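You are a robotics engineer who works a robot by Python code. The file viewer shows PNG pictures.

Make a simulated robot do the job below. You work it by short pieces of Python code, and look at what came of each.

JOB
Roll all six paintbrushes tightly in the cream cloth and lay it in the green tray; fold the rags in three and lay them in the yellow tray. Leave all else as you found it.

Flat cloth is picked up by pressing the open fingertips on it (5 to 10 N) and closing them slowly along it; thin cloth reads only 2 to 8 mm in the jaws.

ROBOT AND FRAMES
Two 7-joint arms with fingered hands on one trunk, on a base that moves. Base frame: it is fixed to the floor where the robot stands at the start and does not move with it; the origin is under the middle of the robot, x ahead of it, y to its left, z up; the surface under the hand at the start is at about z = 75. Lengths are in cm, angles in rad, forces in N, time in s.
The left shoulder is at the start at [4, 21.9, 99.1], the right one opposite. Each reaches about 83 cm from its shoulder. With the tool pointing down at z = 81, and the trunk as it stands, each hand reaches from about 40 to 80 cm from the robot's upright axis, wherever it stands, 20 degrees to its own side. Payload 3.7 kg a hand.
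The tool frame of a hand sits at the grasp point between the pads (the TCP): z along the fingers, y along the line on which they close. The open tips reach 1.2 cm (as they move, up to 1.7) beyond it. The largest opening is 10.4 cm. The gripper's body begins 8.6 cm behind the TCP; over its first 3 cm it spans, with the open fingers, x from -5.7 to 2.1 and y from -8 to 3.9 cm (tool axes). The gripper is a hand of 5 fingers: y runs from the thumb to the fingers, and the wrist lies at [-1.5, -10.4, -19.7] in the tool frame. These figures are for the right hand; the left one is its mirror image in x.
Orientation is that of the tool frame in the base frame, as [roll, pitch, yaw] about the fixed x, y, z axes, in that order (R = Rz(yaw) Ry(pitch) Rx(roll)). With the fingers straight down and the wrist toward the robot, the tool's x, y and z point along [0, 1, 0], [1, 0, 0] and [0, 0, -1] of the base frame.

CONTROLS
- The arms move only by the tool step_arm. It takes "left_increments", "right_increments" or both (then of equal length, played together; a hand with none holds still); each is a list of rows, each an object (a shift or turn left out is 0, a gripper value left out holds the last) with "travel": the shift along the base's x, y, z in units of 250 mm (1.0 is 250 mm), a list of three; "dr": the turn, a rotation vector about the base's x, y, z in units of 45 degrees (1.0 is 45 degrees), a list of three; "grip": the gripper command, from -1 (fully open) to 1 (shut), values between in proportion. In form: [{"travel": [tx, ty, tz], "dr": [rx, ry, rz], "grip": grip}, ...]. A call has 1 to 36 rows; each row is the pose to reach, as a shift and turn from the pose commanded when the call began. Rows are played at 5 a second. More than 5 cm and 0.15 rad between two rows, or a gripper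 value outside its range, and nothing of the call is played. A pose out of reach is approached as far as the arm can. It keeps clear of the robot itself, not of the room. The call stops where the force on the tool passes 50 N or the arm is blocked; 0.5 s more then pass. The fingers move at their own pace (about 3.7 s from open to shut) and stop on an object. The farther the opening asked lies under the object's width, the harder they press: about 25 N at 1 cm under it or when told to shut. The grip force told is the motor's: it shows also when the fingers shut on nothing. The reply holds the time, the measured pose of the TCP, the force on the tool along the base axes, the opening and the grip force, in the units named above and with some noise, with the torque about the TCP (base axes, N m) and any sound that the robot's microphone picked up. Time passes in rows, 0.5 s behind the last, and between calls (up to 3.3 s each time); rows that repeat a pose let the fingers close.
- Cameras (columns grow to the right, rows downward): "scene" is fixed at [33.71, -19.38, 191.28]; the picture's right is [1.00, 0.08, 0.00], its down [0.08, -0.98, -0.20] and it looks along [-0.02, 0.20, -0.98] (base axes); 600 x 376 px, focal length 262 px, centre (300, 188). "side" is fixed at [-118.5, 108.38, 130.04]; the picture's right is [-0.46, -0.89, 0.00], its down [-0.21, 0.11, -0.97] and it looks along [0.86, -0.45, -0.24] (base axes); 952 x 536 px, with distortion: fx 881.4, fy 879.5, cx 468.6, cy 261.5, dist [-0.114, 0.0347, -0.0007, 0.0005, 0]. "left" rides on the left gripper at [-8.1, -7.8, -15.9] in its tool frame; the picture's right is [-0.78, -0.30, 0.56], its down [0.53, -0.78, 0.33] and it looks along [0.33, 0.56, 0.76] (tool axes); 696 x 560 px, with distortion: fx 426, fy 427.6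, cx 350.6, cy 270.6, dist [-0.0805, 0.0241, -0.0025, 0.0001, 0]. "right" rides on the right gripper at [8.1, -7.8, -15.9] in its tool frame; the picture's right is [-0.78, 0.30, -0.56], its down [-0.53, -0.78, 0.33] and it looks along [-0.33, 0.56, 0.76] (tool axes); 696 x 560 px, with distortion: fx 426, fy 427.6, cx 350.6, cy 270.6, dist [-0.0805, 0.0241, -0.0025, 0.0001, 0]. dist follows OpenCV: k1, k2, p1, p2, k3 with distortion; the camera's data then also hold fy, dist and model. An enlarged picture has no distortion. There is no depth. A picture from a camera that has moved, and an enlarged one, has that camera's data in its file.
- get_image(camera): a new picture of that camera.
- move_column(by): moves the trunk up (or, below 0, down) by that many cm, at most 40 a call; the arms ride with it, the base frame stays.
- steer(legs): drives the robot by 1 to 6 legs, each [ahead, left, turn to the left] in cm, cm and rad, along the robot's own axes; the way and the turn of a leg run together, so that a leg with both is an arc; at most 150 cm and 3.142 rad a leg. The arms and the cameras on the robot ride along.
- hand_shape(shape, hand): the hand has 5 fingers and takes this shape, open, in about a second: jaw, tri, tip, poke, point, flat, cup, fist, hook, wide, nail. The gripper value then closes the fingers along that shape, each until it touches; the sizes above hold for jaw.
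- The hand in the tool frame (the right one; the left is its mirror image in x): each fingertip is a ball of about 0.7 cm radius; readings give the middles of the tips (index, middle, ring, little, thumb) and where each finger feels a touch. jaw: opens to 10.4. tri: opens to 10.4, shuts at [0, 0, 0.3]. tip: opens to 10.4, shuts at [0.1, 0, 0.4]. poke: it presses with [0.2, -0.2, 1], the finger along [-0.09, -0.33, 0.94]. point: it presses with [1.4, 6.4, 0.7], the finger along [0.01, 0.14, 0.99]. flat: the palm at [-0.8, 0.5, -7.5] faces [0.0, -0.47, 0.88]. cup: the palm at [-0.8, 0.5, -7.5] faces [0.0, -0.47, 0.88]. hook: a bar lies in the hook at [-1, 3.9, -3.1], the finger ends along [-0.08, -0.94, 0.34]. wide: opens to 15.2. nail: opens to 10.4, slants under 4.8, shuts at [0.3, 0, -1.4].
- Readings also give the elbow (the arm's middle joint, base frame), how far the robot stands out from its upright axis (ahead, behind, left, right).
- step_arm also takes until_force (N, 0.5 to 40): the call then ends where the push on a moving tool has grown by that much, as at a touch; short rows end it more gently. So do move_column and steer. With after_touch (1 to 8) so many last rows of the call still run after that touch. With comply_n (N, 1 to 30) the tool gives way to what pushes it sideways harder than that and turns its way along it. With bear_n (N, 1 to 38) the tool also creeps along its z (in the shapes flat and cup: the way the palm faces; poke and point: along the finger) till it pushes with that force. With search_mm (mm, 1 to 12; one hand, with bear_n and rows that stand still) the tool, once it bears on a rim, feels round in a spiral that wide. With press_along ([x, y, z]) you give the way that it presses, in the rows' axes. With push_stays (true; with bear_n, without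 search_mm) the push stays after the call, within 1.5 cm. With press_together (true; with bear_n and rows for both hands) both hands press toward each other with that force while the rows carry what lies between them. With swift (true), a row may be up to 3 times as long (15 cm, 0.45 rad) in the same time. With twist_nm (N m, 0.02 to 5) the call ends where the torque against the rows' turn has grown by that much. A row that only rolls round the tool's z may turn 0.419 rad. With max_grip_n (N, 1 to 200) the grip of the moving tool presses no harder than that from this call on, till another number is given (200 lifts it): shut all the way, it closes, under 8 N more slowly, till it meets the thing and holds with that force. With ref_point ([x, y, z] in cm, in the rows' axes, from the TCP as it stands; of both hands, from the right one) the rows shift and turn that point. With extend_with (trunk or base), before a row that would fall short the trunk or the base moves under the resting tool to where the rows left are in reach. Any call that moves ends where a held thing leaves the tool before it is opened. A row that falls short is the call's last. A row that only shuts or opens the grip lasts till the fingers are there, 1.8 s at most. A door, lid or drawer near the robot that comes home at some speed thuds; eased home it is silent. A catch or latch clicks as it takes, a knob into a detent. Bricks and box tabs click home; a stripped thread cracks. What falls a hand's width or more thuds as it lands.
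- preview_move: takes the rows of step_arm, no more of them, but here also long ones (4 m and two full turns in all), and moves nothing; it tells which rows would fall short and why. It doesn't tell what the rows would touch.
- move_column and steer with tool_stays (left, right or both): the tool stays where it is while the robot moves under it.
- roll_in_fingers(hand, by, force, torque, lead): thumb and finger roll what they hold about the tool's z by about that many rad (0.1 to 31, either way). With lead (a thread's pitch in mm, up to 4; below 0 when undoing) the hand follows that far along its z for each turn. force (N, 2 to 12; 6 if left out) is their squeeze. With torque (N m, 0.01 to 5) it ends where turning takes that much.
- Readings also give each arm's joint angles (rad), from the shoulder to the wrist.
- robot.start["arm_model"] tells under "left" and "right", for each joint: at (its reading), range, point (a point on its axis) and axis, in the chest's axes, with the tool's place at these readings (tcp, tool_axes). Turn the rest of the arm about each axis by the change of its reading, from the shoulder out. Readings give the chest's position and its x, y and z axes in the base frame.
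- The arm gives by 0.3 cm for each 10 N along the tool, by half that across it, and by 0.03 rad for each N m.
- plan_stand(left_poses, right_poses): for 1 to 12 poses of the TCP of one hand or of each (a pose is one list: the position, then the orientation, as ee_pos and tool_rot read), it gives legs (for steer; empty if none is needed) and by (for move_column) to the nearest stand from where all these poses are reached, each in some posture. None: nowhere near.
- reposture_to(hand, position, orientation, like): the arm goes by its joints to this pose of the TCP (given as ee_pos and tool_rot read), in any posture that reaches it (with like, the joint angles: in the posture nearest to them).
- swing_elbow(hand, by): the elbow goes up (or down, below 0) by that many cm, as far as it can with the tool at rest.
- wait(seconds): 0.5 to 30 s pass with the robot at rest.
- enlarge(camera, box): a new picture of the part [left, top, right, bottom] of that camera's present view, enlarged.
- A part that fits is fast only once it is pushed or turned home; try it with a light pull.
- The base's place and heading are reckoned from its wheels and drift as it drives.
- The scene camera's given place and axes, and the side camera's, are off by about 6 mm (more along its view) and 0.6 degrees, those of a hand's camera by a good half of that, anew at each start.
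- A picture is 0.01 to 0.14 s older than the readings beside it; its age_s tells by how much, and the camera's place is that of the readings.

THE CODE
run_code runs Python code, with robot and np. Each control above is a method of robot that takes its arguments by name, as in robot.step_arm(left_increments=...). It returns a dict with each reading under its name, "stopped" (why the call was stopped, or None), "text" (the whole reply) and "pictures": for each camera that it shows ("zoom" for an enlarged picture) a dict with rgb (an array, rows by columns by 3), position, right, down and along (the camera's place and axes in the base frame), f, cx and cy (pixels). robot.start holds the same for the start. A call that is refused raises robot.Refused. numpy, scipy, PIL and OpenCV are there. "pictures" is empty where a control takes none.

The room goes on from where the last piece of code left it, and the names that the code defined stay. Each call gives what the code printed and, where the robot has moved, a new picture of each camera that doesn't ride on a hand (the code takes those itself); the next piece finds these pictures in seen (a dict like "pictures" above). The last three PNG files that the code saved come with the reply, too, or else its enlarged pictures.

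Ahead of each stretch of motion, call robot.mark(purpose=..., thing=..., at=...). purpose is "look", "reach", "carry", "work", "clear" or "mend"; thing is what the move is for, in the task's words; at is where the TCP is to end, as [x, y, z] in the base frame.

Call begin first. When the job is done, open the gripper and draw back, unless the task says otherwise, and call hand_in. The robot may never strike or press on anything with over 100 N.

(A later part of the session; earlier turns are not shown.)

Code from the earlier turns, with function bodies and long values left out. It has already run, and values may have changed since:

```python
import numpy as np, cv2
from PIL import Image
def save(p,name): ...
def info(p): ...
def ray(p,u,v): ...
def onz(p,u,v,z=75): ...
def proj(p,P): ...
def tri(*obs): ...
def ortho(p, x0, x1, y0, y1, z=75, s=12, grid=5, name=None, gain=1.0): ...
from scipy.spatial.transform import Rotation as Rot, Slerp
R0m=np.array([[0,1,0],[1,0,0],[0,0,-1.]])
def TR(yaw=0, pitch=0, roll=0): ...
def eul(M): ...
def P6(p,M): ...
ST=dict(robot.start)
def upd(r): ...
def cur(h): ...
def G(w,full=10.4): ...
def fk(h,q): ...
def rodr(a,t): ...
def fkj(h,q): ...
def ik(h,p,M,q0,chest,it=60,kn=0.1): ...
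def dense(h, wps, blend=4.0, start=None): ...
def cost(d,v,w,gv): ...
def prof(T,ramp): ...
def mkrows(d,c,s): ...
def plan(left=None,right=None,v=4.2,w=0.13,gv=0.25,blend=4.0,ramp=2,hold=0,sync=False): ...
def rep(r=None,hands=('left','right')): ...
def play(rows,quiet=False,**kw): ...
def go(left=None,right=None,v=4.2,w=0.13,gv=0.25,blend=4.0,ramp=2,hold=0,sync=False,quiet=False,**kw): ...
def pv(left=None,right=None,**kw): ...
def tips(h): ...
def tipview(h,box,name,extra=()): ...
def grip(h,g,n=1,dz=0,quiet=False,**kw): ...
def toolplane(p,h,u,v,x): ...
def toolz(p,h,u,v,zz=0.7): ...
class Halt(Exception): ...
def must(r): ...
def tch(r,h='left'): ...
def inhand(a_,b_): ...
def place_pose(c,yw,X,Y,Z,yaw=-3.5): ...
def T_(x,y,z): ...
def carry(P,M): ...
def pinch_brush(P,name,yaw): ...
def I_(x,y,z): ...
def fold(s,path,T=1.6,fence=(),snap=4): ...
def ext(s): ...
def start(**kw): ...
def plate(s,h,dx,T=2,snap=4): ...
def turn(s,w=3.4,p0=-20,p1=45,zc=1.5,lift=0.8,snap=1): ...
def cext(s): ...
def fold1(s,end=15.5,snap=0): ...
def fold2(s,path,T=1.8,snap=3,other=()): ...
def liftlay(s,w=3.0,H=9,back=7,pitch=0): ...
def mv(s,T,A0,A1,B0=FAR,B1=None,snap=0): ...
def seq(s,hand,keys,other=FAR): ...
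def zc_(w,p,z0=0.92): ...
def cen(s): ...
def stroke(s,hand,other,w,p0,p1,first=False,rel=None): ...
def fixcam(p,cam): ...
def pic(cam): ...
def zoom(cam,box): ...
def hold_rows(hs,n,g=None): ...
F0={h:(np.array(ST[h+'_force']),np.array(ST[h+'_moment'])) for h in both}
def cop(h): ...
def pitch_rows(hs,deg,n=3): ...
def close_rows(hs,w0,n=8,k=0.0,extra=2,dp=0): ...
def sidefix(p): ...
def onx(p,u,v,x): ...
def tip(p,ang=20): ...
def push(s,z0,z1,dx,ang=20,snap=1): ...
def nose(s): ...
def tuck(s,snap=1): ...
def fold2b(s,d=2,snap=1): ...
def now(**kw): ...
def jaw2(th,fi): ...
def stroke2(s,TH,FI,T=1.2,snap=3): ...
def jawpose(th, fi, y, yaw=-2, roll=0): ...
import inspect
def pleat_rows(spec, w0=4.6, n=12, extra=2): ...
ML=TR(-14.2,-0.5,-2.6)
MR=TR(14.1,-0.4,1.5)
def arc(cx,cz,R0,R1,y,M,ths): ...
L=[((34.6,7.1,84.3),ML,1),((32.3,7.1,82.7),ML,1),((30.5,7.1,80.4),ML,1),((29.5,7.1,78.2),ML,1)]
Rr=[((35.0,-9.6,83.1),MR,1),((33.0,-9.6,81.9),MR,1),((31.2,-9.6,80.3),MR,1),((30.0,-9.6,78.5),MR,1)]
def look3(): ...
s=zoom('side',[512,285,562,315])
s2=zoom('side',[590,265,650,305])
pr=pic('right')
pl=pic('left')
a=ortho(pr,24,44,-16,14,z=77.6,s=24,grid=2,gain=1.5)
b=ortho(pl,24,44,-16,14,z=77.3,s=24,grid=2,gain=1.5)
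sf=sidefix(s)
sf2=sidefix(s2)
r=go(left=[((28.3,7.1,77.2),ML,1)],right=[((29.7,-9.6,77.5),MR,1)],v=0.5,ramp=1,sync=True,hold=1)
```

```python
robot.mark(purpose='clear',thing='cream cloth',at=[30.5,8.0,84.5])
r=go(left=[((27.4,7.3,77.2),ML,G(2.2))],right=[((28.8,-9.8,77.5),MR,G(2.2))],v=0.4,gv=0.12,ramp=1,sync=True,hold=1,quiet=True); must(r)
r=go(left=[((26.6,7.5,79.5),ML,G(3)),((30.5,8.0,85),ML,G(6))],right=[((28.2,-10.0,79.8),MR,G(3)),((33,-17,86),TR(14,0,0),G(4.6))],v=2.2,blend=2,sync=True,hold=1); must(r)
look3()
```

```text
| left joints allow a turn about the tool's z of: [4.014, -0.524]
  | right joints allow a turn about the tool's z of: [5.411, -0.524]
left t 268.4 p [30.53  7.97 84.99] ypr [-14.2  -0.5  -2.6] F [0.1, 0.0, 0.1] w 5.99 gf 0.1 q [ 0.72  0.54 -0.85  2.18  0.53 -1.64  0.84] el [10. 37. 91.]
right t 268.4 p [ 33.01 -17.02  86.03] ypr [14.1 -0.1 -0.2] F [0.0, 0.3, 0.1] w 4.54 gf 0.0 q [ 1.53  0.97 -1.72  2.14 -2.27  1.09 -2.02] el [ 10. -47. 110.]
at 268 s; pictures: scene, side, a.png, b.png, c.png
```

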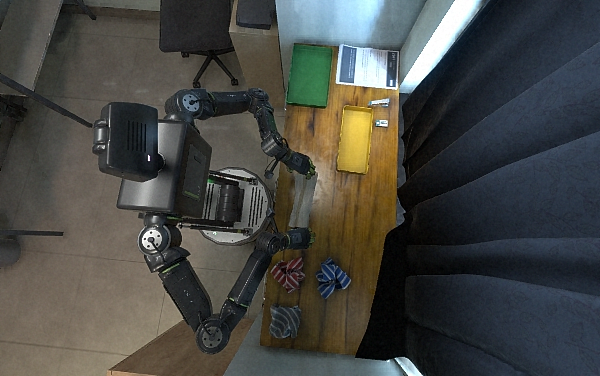

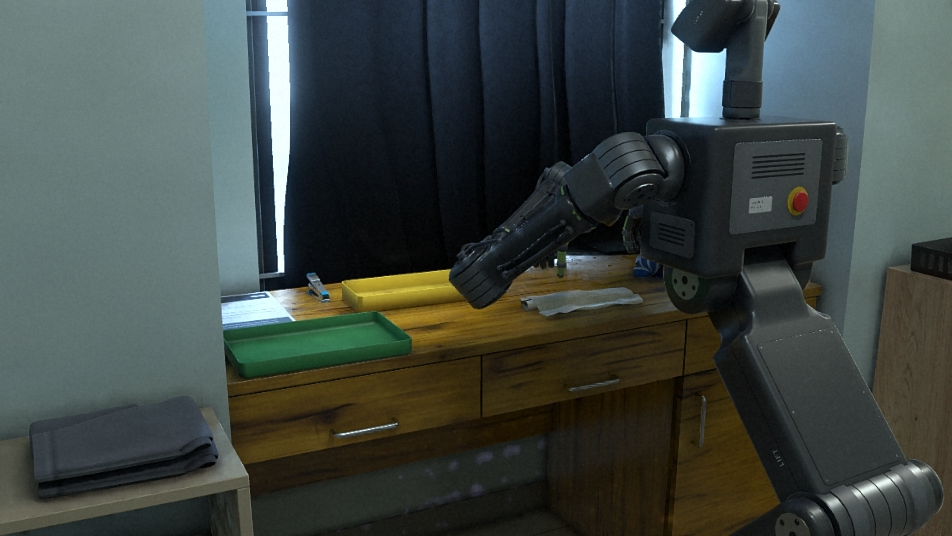

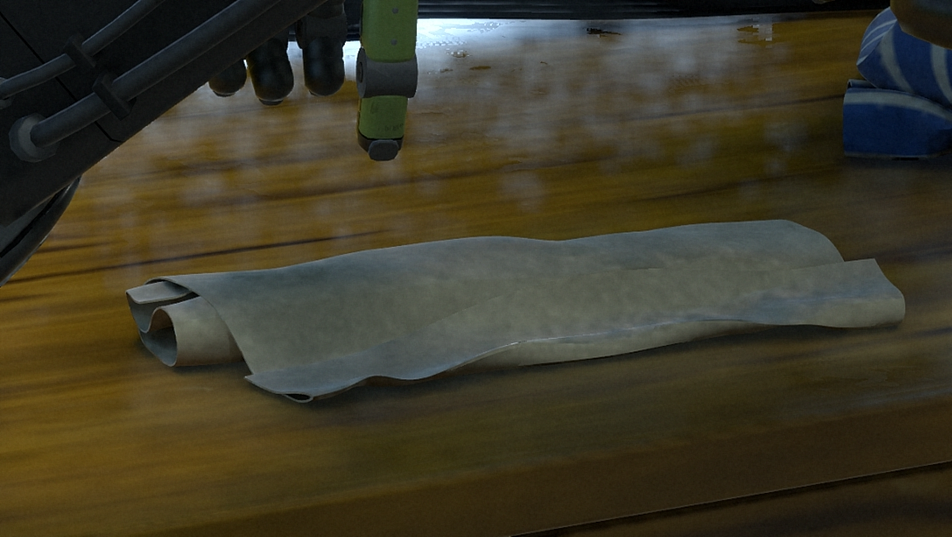

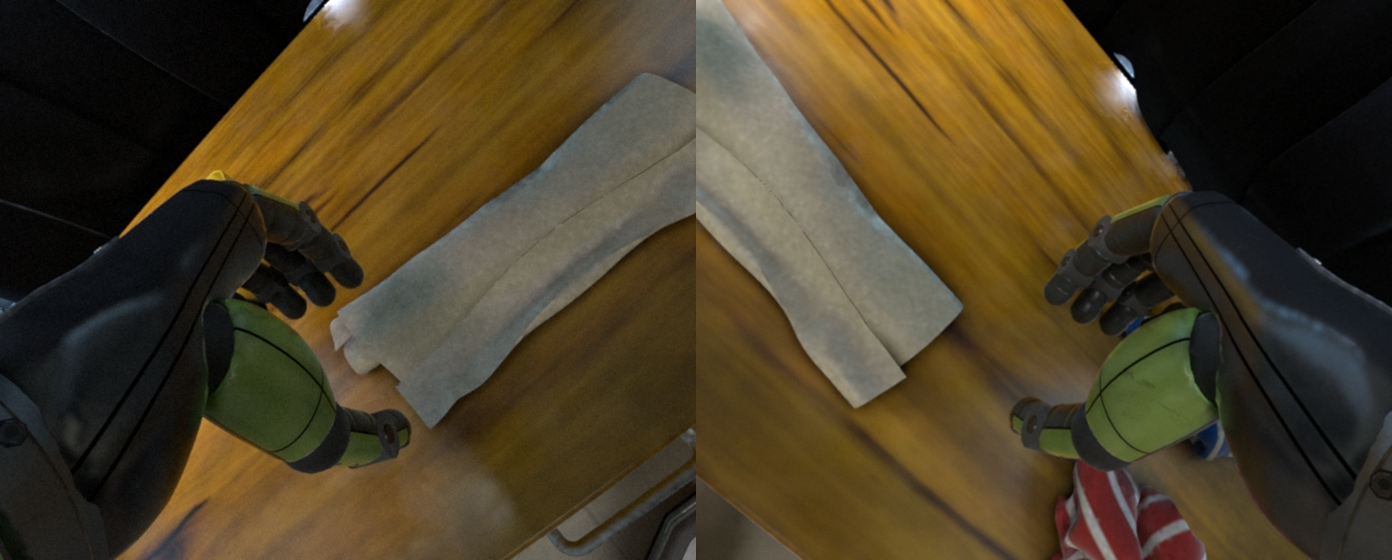

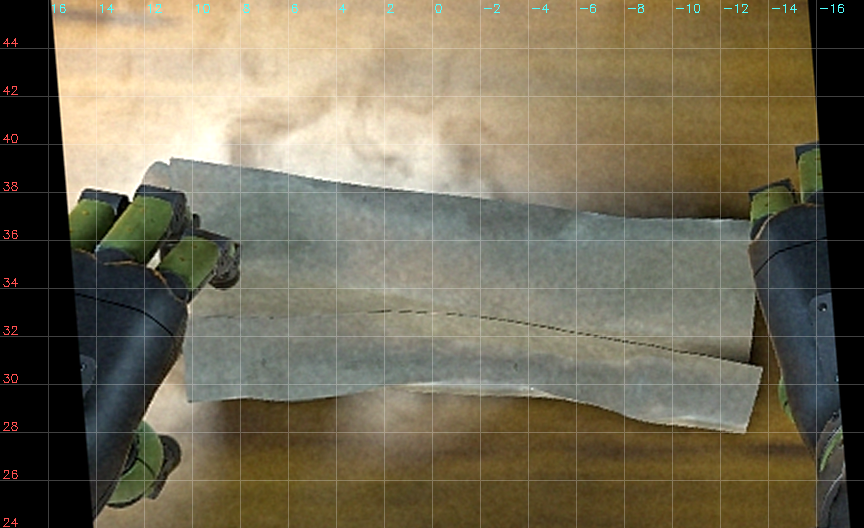

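```python
s=zoom('side',[500,255,650,335]); sf=sidefix(s)
def ony(p,u,v,y):
    o,d=ray(p,u,v); return o+d*(y-o[1])/d[1]
# draw reference lines of a few (x,z) guesses at y=0
im=np.clip(np.asarray(s['rgb']).astype(float)*2.0,0,255).astype(np.uint8).copy()
for y in (6,0,-6):
    dx=0.13*y
    for x in (30,33,36,38):
        for z in (75,76,77,78):
            u,v=proj(sf,np.array([x+dx,y,z])); cv2.circle(im,(int(u),int(v)),2,{30:(255,0,0),33:(0,255,0),36:(0,0,255),38:(255,255,0)}[x],-1)
Image.fromarray(im).save('a.png')
pr=pic('right'); pl=pic('left')
a=ortho(pr,26,42,-16,14,z=77.1,s=26,grid=2,gain=1.5); b=ortho(pl,26,42,-16,14,z=76.8,s=26,grid=2,gain=1.5)
Image.fromarray(np.vstack([b,a])).save('c.png')
print(pl['position'],pr['position'])
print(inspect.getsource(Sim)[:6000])
```

```text
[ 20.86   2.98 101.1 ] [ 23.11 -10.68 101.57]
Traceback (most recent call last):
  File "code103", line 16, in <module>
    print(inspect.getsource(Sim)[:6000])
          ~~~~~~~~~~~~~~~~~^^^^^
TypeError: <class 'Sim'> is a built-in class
at 268 s; pictures: a.png, c.png
```

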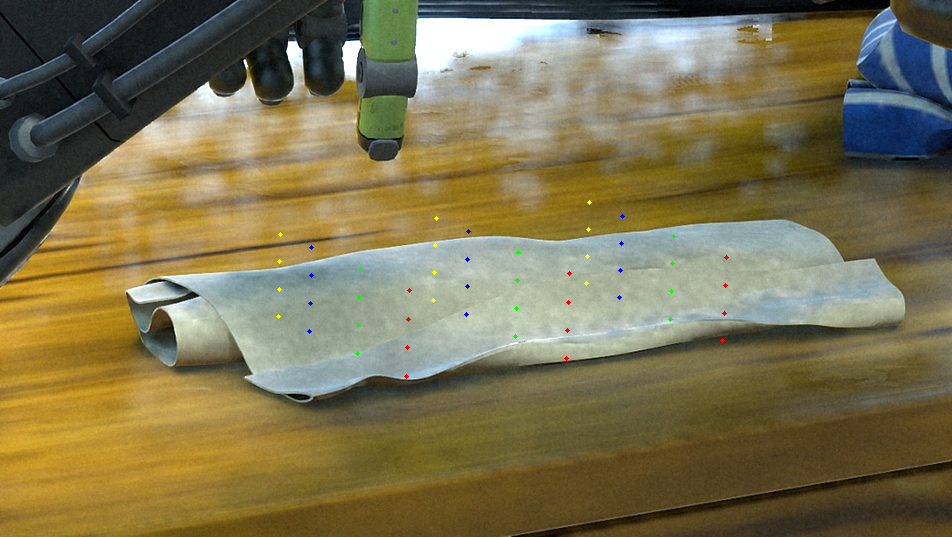

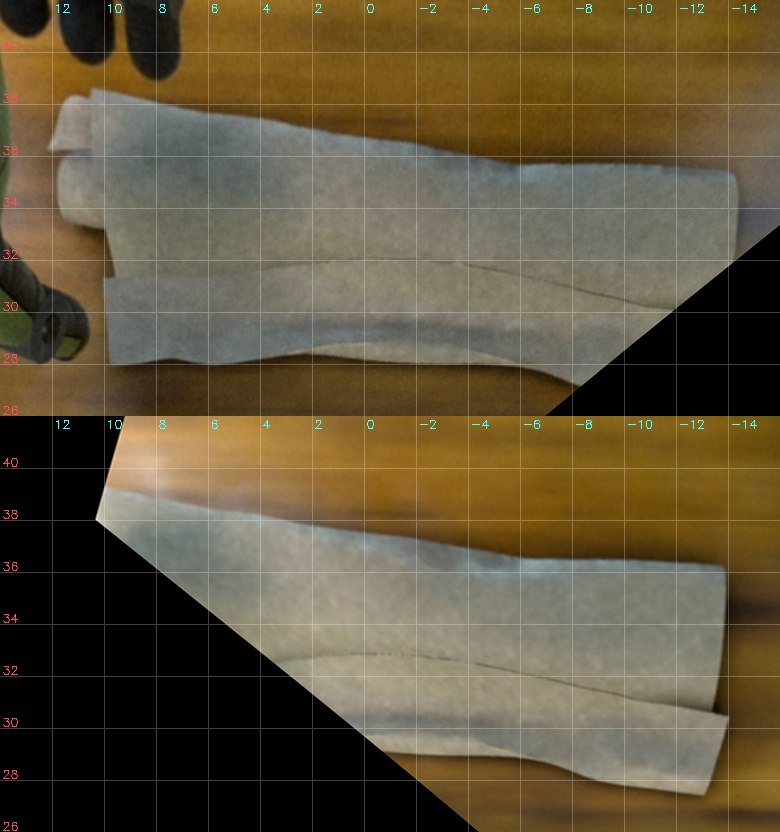

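```python
sc=pic('scene'); sd=pic('side')
z1=zoom('scene',[90,280,300,376]); save(z1,'a.png')
z2=zoom('side',[760,200,952,400]); save(z2,'b.png')
for (u,v) in [(183,316),(265,318),(110,371)]:
    print((u,v),[onz(sc,u,v,z).round(0) for z in (0,40,75,90)])
print([onz(sd,886,268,z).round(0) for z in (60,70,75,80,90)])
```

```text
(183, 316) [array([-41., -75.,   0.]), array([-26., -63.,  40.]), array([-12., -53.,  75.]), array([ -6., -49.,  90.])]
(265, 318) [array([ 14., -72.,   0.]), array([ 18., -61.,  40.]), array([ 22., -51.,  75.]), array([ 23., -47.,  90.])]
(110, 371) [array([ -83., -112.,    0.]), array([-59., -93.,  40.]), array([-37., -76.,  75.]), array([-28., -68.,  90.])]
[array([  61., -139.,   60.]), array([  35., -104.,   70.]), array([ 22., -86.,  75.]), array([ 10., -68.,  80.]), array([-16., -33.,  90.])]
at 268 s; pictures: a.png, b.png
```

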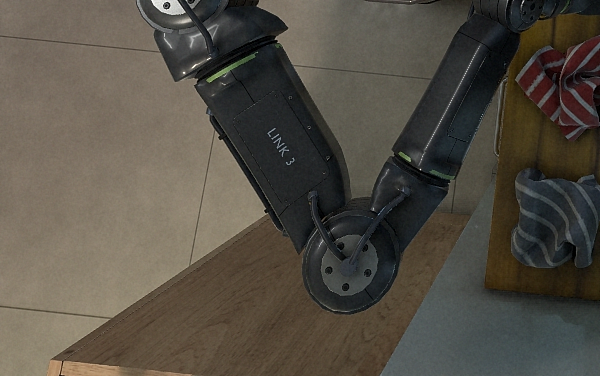

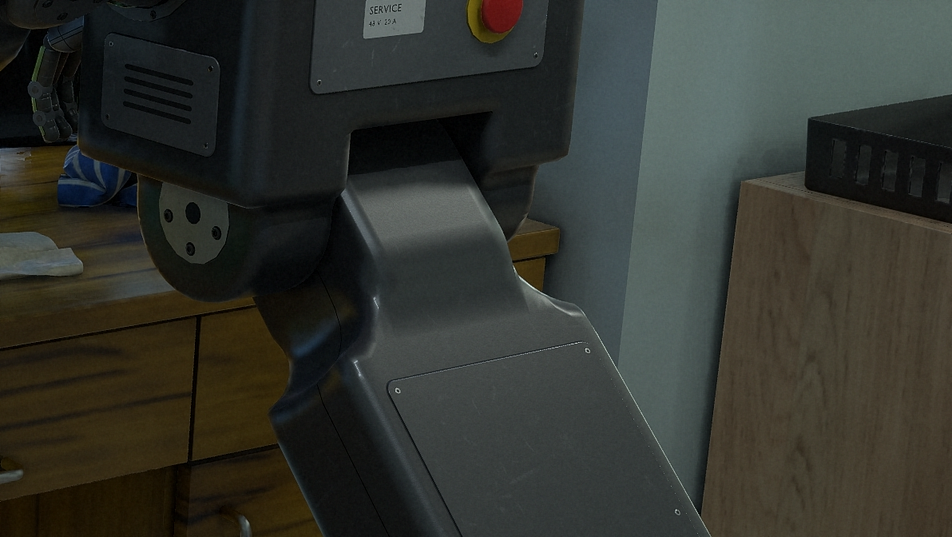

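```python
robot.mark(purpose='reach',thing='cream cloth (turned-back hem)',at=[32.6,-0.6,79.0])
p0,M0_,g0=jawpose((30.8,75.7),(34.7,78.05),-0.6,yaw=-8)
print(p0,g0,Rot.from_matrix(M0_@R0m.T).as_euler('ZYX',degrees=True))
Lw=[(p0+[0,1.5,5.5],TR(-9,-22,0),g0),(p0+[0,0,2.0],M0_,g0)]
Rw=[((38,-29,90),TR(14,0,0),G(4.6))]
pv(left=Lw+[(p0,M0_,g0),jawpose((24.3,75.65),(34.7,78.05),-0.6,yaw=-8)],right=Rw)
r=go(left=Lw,right=Rw,v=3,blend=2,hold=1); must(r)
print(tips('left').round(2))
F0['left']=(np.array(ST['left_force']),np.array(ST['left_moment']))
def look3(cam='left',box=[500,255,650,335]):
    save(zoom('side',box),'a.png')
    pl=pic(cam)
    Image.fromarray(np.clip(np.asarray(pl['rgb']).astype(float)*1.4,0,255).astype(np.uint8)).save('b.png')
    p=zoom('scene',[270,165,345,235]); ortho(p,22,46,-18,18,z=76.5,s=24,grid=2,name='c.png',gain=1.5)
look3()
```

```text
[32.57 -0.57 77.18] 0.4032124019523493 [ -8.   -31.07  -0.  ]
12 rows: every row is in reach
left fingertips at the last pose, as now bent (base frame): [[32.9, -1.7, 77.6], [33.2, 0.0, 77.6], [33.4, 1.7, 78.0], [33.5, 3.2, 79.2], [25.8, 0.0, 76.0]]
right fingertips at the last pose, as now bent (base frame): [[40.8, -27.7, 89.6], [41.2, -29.3, 89.6], [41.6, -31.0, 90.0], [42.2, -32.4, 91.2], [35.0, -29.7, 89.7]]
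  | left joints allow a turn about the tool's z of: [1.745, -1.047]
  | right joints allow a turn about the tool's z of: [5.934, -0.175]
left t 270.8 p [32.55 -0.6  79.18] ypr [ -7.8 -31.1  -0.1] F [-0.2, -0.3, 0.8] w 3.11 gf 0.1 q [ 0.51  0.37 -1.22  2.03 -0.48 -1.34  1.2 ] el [ 6. 31. 85.]
right t 270.8 p [ 37.97 -28.96  89.99] ypr [14.1 -0.1  0.1] F [0.0, 0.3, 0.1] w 4.54 gf 0.0 q [ 1.61  1.18 -1.67  1.9  -1.92  0.94 -2.55] el [  5. -51. 112.]
[[34.67 -1.44 80.02]
 [34.79  0.19 80.  ]
 [34.88  1.88 80.38]
 [34.63  3.44 81.59]
 [30.75 -0.39 77.74]]
at 271 s; pictures: scene, side, a.png, b.png, c.png
```

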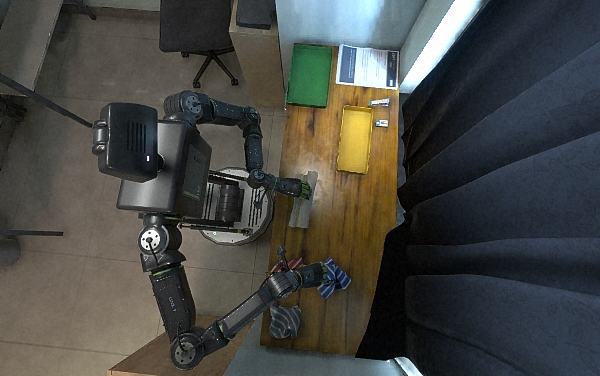

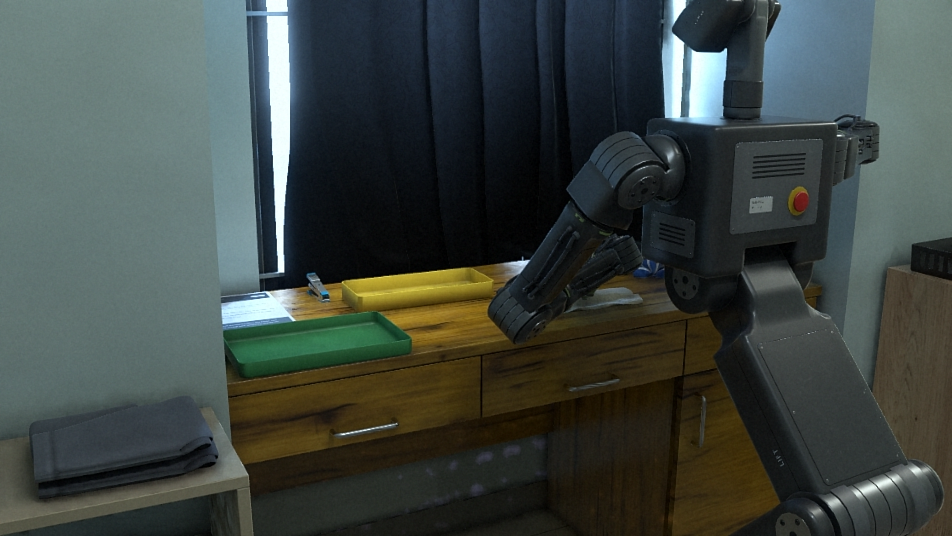

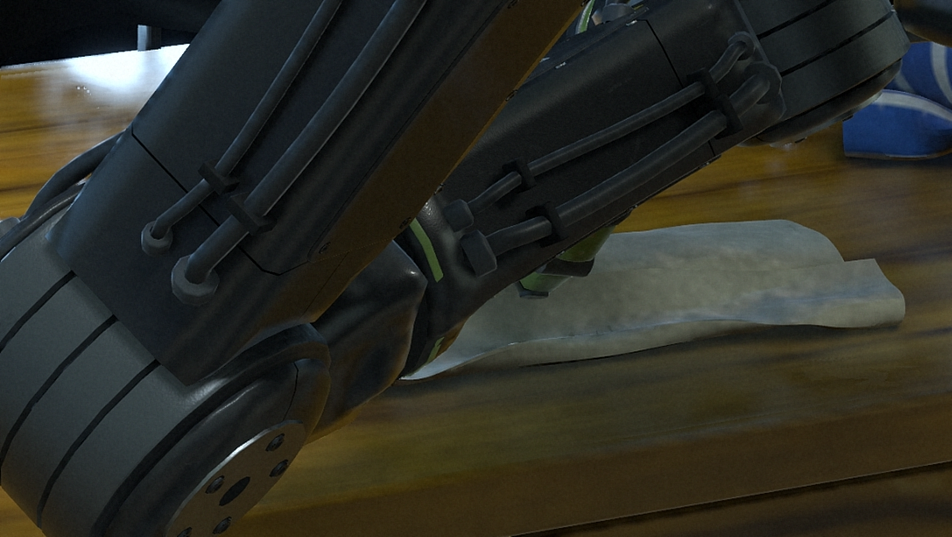

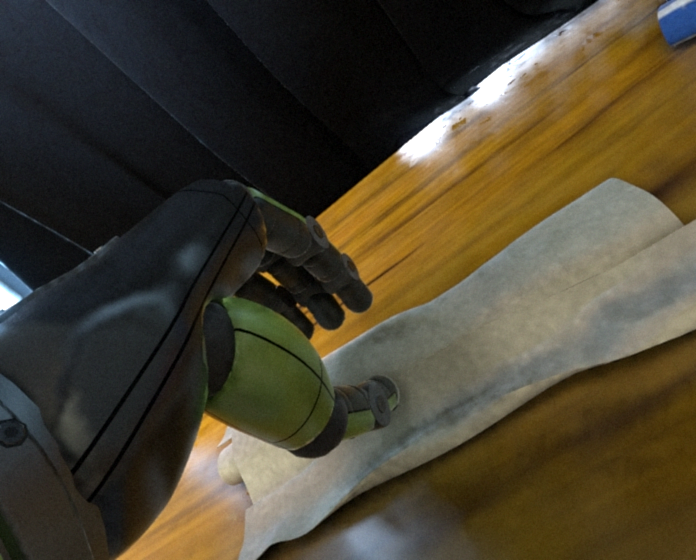

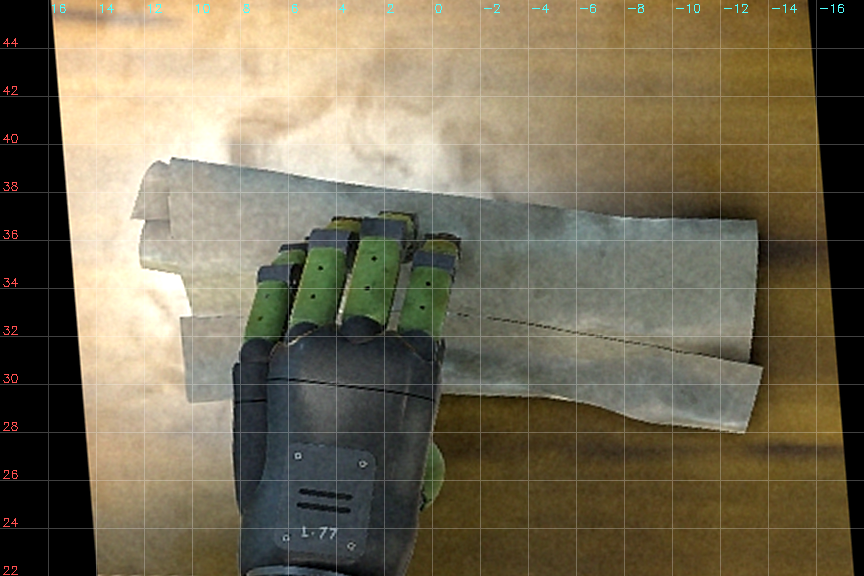

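```python
robot.mark(purpose='work',thing='cream cloth (stroke the hem open)',at=p0.round(1).tolist())
r=go(left=[(p0+[0,0,-0.15],M0_,g0)],v=0.25,ramp=1,until_force=2.0,hold=1)
print(cop('left')); print(tips('left').round(2)); tch(r)
def lookL(box=[180,150,696,560]):
    pl=zoom('left',box); Image.fromarray(np.clip(np.asarray(pl['rgb']).astype(float)*1.4,0,255).astype(np.uint8)).save('b.png')
    p=zoom('scene',[270,165,345,235]); ortho(p,20,44,-18,18,z=76.5,s=24,grid=2,name='c.png',gain=1.5)
lookL()
```

```text
STOPPED: stopped in row 11 (left hand): the force on the tool changed by as much as was asked; the commanded pose now lies on the row's line, as far along as the tool got
  | left joints allow a turn about the tool's z of: [1.92, -1.047]
  | stopped in row 11 (left hand): the force on the tool changed by as much as was asked; the commanded pose now lies on the row's line, as far along as the tool got
left t 273.6 p [32.57 -0.6  77.31] ypr [ -7.8 -31.   -0.1] F [-0.2, -0.7, 2.2] w 2.93 gf 0.1 q [ 0.48  0.37 -1.23  1.98 -0.51 -1.3   1.24] el [ 6. 32. 85.]
(array([0.41, 0.57]), array([ 0. , -0.4,  1.4]))
[[34.69 -1.44 78.14]
 [34.81  0.19 78.12]
 [34.91  1.88 78.5 ]
 [34.65  3.44 79.71]
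 [30.79 -0.35 75.86]]
  tips [[-0.54, 2.33, 0.43], [1.09, 2.23, 0.39], [2.77, 2.31, -0.01], [4.28, 2.54, -1.29], [0.01, -2.29, 0.32]] touch [None, None, None, None, [-0.4, -2.53, 1.26]]
at 274 s; pictures: scene, side, b.png, c.png
```

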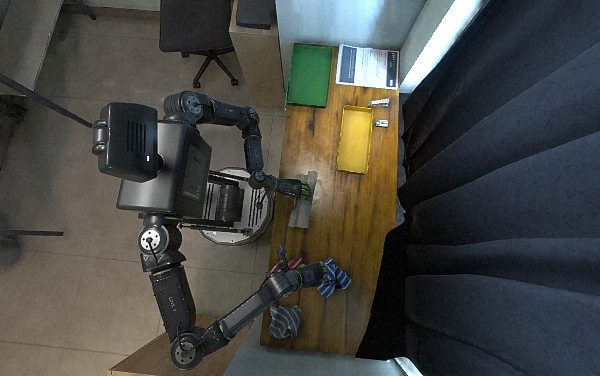

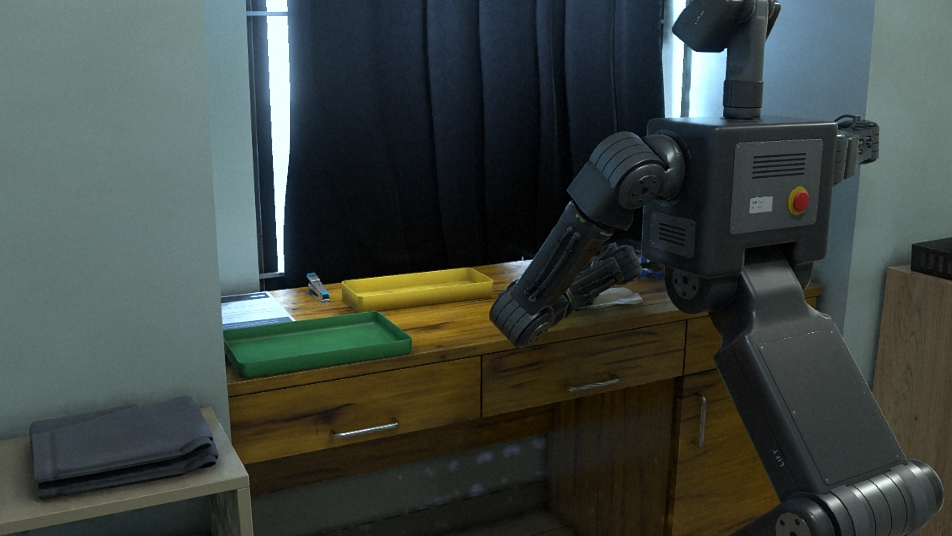

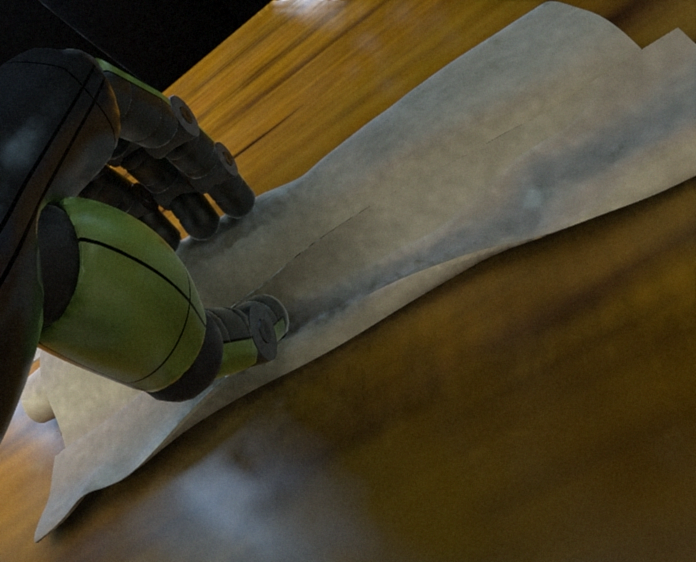

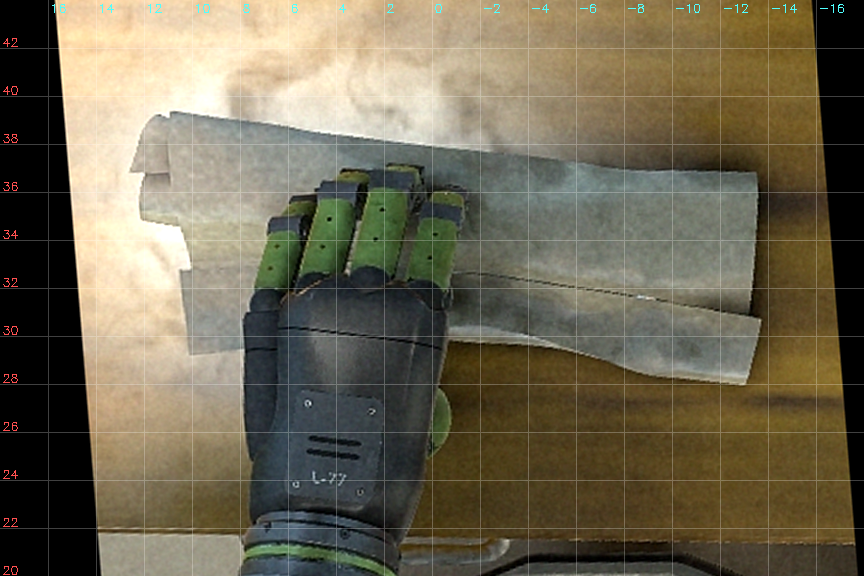

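```python
def spread(xs,zs,fi=(34.7,78.05),y=-0.6,yaw=-8):
    out=[]
    for x,z in zip(xs,zs):
        p,M,g=jawpose((x,z),fi,y,yaw=yaw); p[1]=y+np.tan(np.radians(yaw))*(p[0]-32.57); out.append((p,M,g))
    return out
W=spread([30,29,28,27.2],[75.78,75.76,75.74,75.72])
r=go(left=W,v=0.4,w=0.04,gv=0.065,ramp=1,blend=0,hold=1,until_force=6)
print(cop('left')); print(tips('left').round(2)); tch(r)
lookL(); save(zoom('side',[540,265,650,330]),'a.png')
```

```text
| left joints allow a turn about the tool's z of: [4.712, -1.047]
left t 276.7 p [30.88 -0.41 77.41] ypr [ -8.  -17.2  -0.1] F [0.5, -0.6, 5.8] w 6.7 gf 0.0 q [ 0.53  0.33 -1.14  2.03 -0.2  -1.46  1.08] el [ 7. 30. 85.]
(array([ 0.05, -2.86]), array([ 0.7, -0.3,  5. ]))
[[34.64 -1.54 78.2 ]
 [34.86  0.26 78.14]
 [34.93  1.86 78.6 ]
 [35.04  3.29 79.83]
 [26.93  0.15 75.78]]
  tips [[-0.59, 3.94, 0.39], [1.22, 3.89, 0.44], [2.81, 3.88, -0.05], [4.25, 4.16, -1.25], [0.0, -4.29, 0.38]] touch None
at 277 s; pictures: scene, side, b.png, c.png, a.png
```

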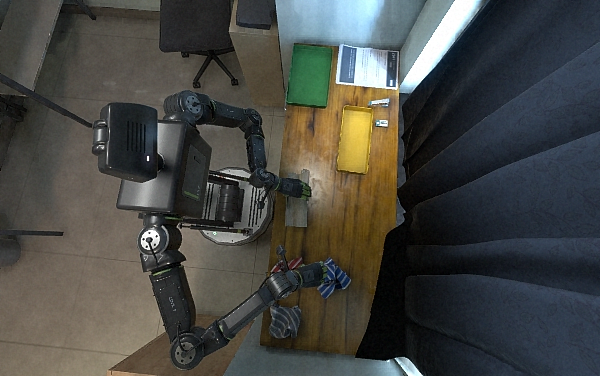

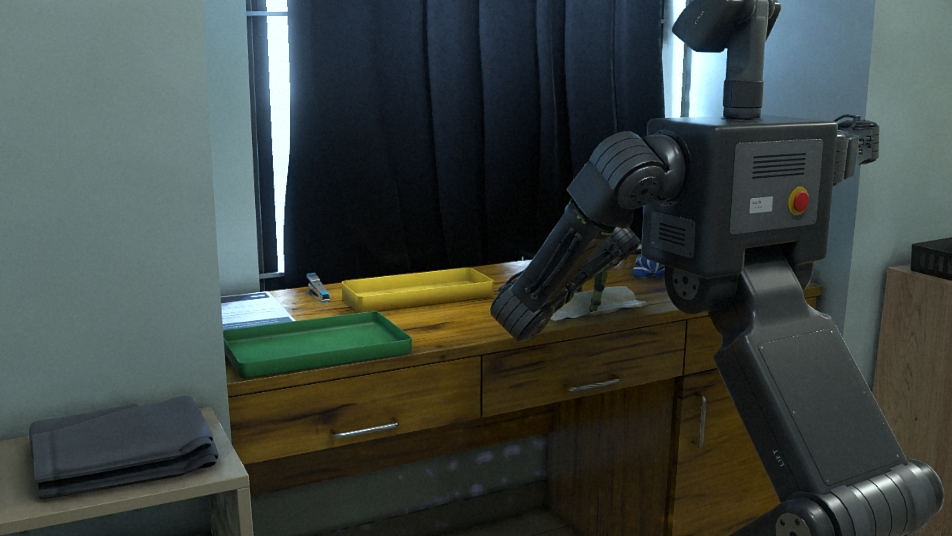

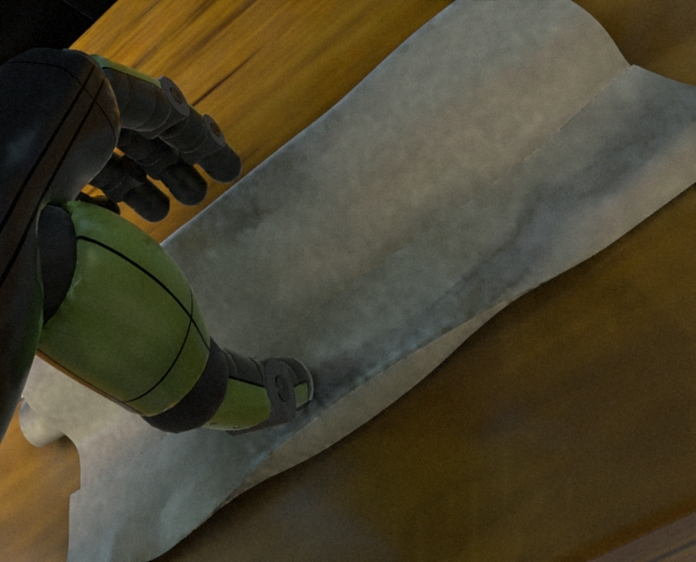

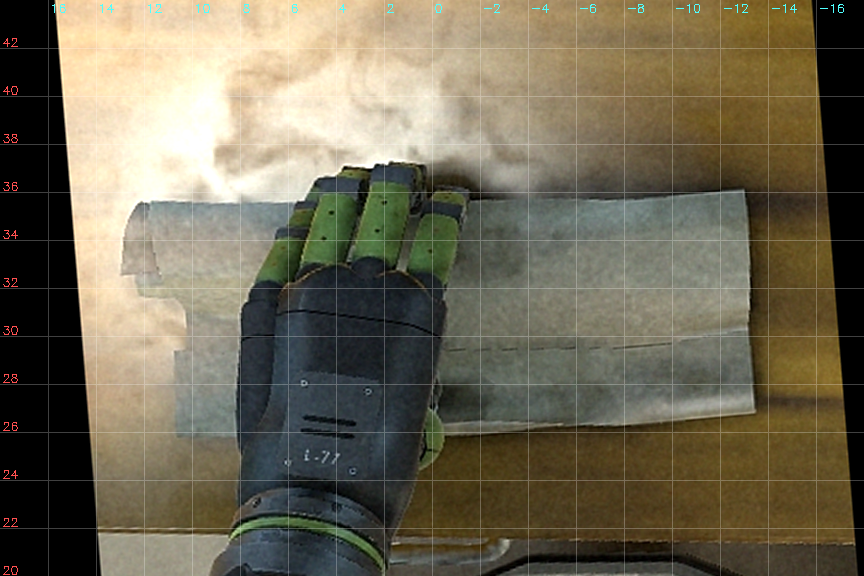

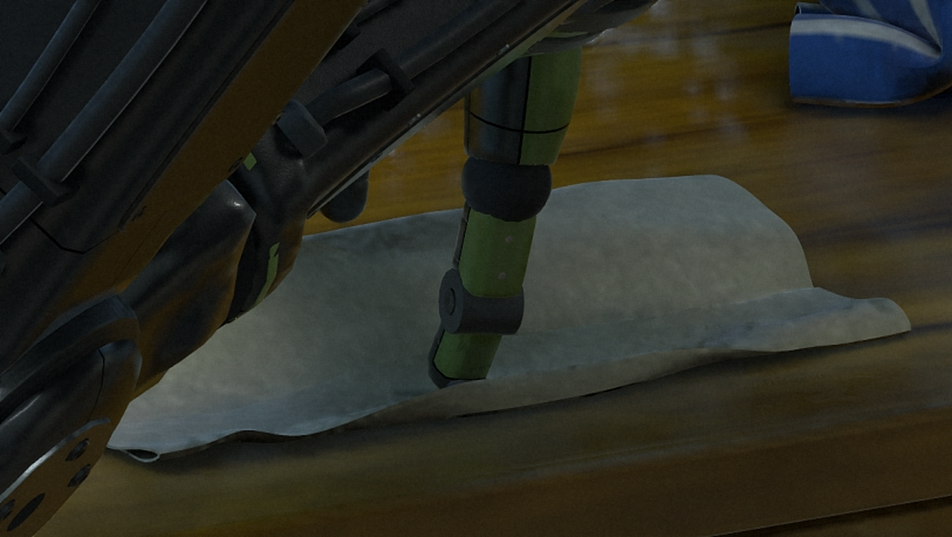

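```python
robot.mark(purpose='reach',thing='rolled cream cloth',at=[32.8,-0.5,76.6])
def jp(th,fi,y,yaw): return jawpose(th,fi,y,yaw=yaw)
W=[jp((26.9,77.3),(35.0,78.8),-0.4,-6), jp((28.6,77.9),(36.4,78.2),-0.5,-2), jp((29.2,77.3),(36.5,77.0),-0.5,0), jp((29.3,76.25),(36.4,76.2),-0.5,0)]
r=go(left=W,v=1.0,w=0.09,gv=0.1,ramp=1,blend=0.8,hold=1); must(r)
print(tips('left').round(2)); tch(r)
lookL(); save(zoom('side',[540,265,650,330]),'a.png')
```

```text
| left joints allow a turn about the tool's z of: [3.84, -0.698]
left t 278.8 p [32.78 -0.47 76.35] ypr [-0.1  0.2  0.2] F [-0.1, -0.1, 0.3] w 5.63 gf 0.0 q [ 0.63  0.18 -1.    1.82  0.09 -1.66  1.02] el [10. 26. 86.]
[[36.29 -1.01 75.94]
 [36.43  0.6  75.98]
 [36.35  2.39 76.34]
 [36.19  3.72 77.37]
 [29.21 -0.47 76.  ]]
  tips [[-0.54, 3.51, 0.4], [1.08, 3.65, 0.36], [2.87, 3.56, 0.01], [4.2, 3.4, -1.02], [-0.01, -3.57, 0.36]] touch None
at 279 s; pictures: scene, side, b.png, c.png, a.png
```

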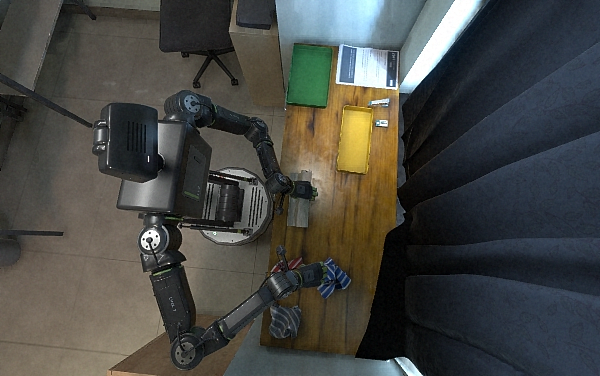

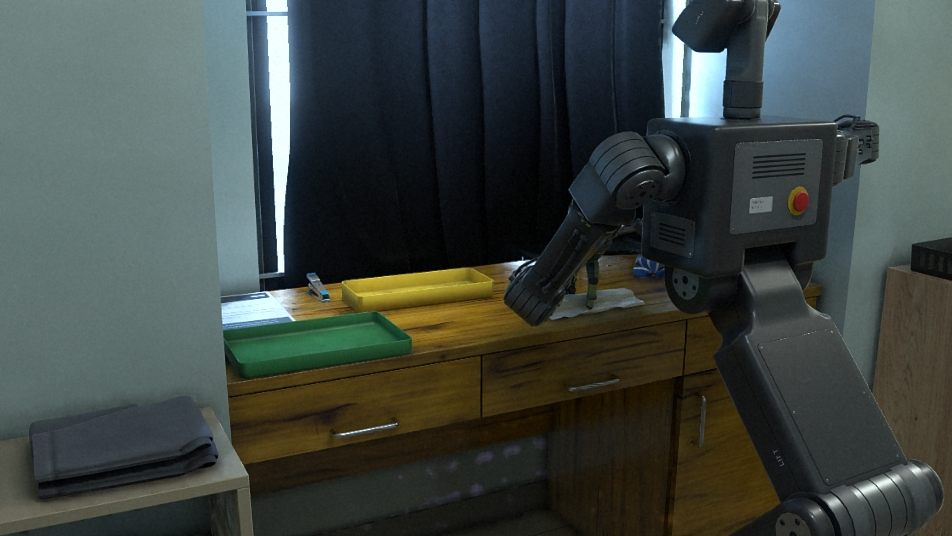

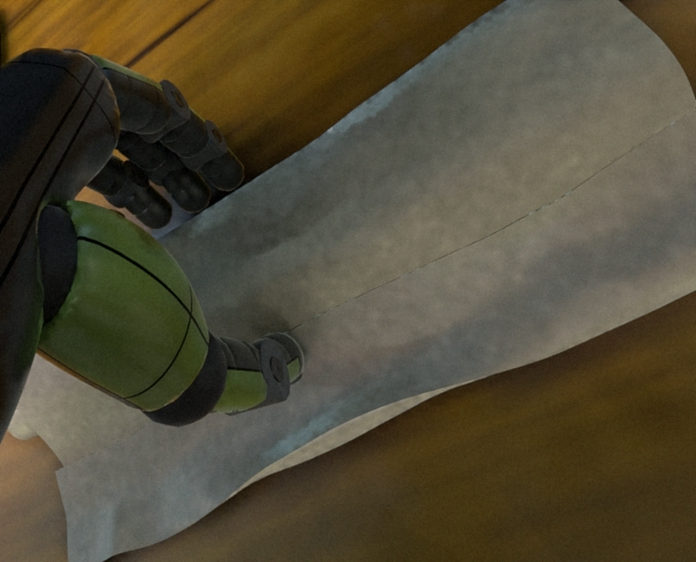

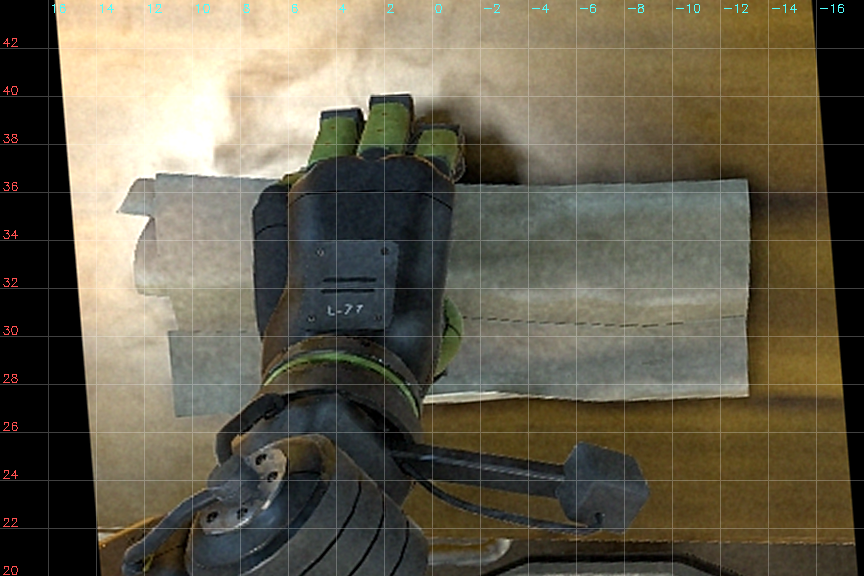

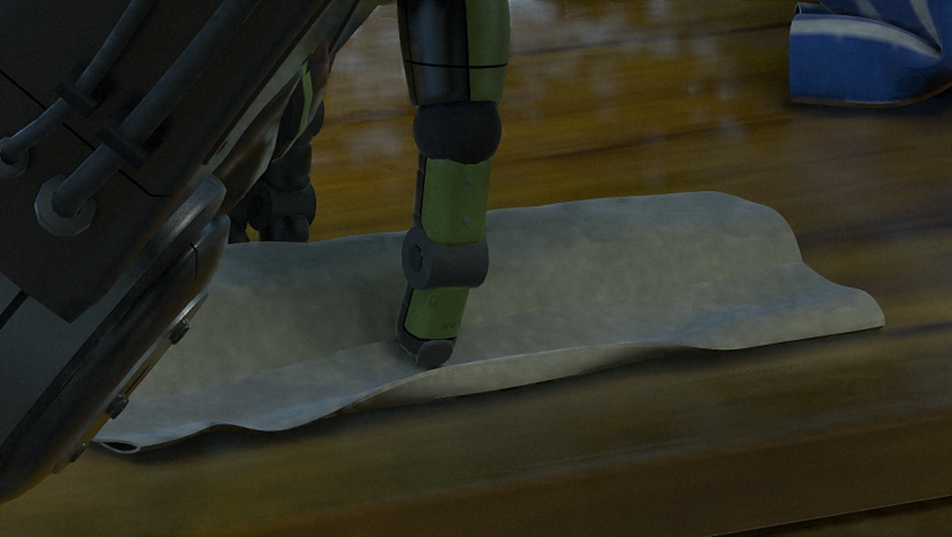

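```python
robot.mark(purpose='reach',thing='rolled cream cloth',at=[33.3,-0.5,76.7])
pa,Ma,ga=jp((29.3,76.95),(36.6,76.0),-0.5,0)
pb,Mb,gb=jp((30.3,76.8),(36.3,76.0),-0.5,0)
print(pa,pb)
r=go(left=[(pa,Ma,ga),(pb,Mb,gb),(pb+[0,0,0.03],Mb,G(3.2))],v=0.4,w=0.06,gv=0.07,ramp=1,blend=0.3,hold=1,max_grip_n=8,quiet=True); must(r)
r=grip('left',1.0,n=6)
print(tips('left').round(2)); tch(r)
lookL(); save(zoom('side',[540,265,650,330]),'a.png')
```

```text
[33.   -0.5  76.83] [33.35 -0.5  76.76]
  | left joints allow a turn about the tool's z of: [2.793, -0.524]
left t 283.6 p [33.48 -0.47 77.05] ypr [ 0.3  7.6 -0.1] F [1.0, 0.2, 5.3] w 2.81 gf 5.1 q [ 0.68  0.14 -0.92  1.74  0.22 -1.72  0.96] el [12. 25. 87.]
[[35.62 -1.08 76.37]
 [35.66  0.64 76.51]
 [35.33  2.3  76.9 ]
 [35.51  3.77 78.  ]
 [31.4  -0.42 77.03]]
  tips [[-0.62, 2.21, 0.39], [1.1, 2.24, 0.24], [2.76, 1.87, -0.1], [4.23, 1.91, -1.22], [0.06, -2.06, 0.29]] touch [[-0.58, 1.96, 0.88], None, None, None, None]
at 284 s; pictures: scene, side, b.png, c.png, a.png
```

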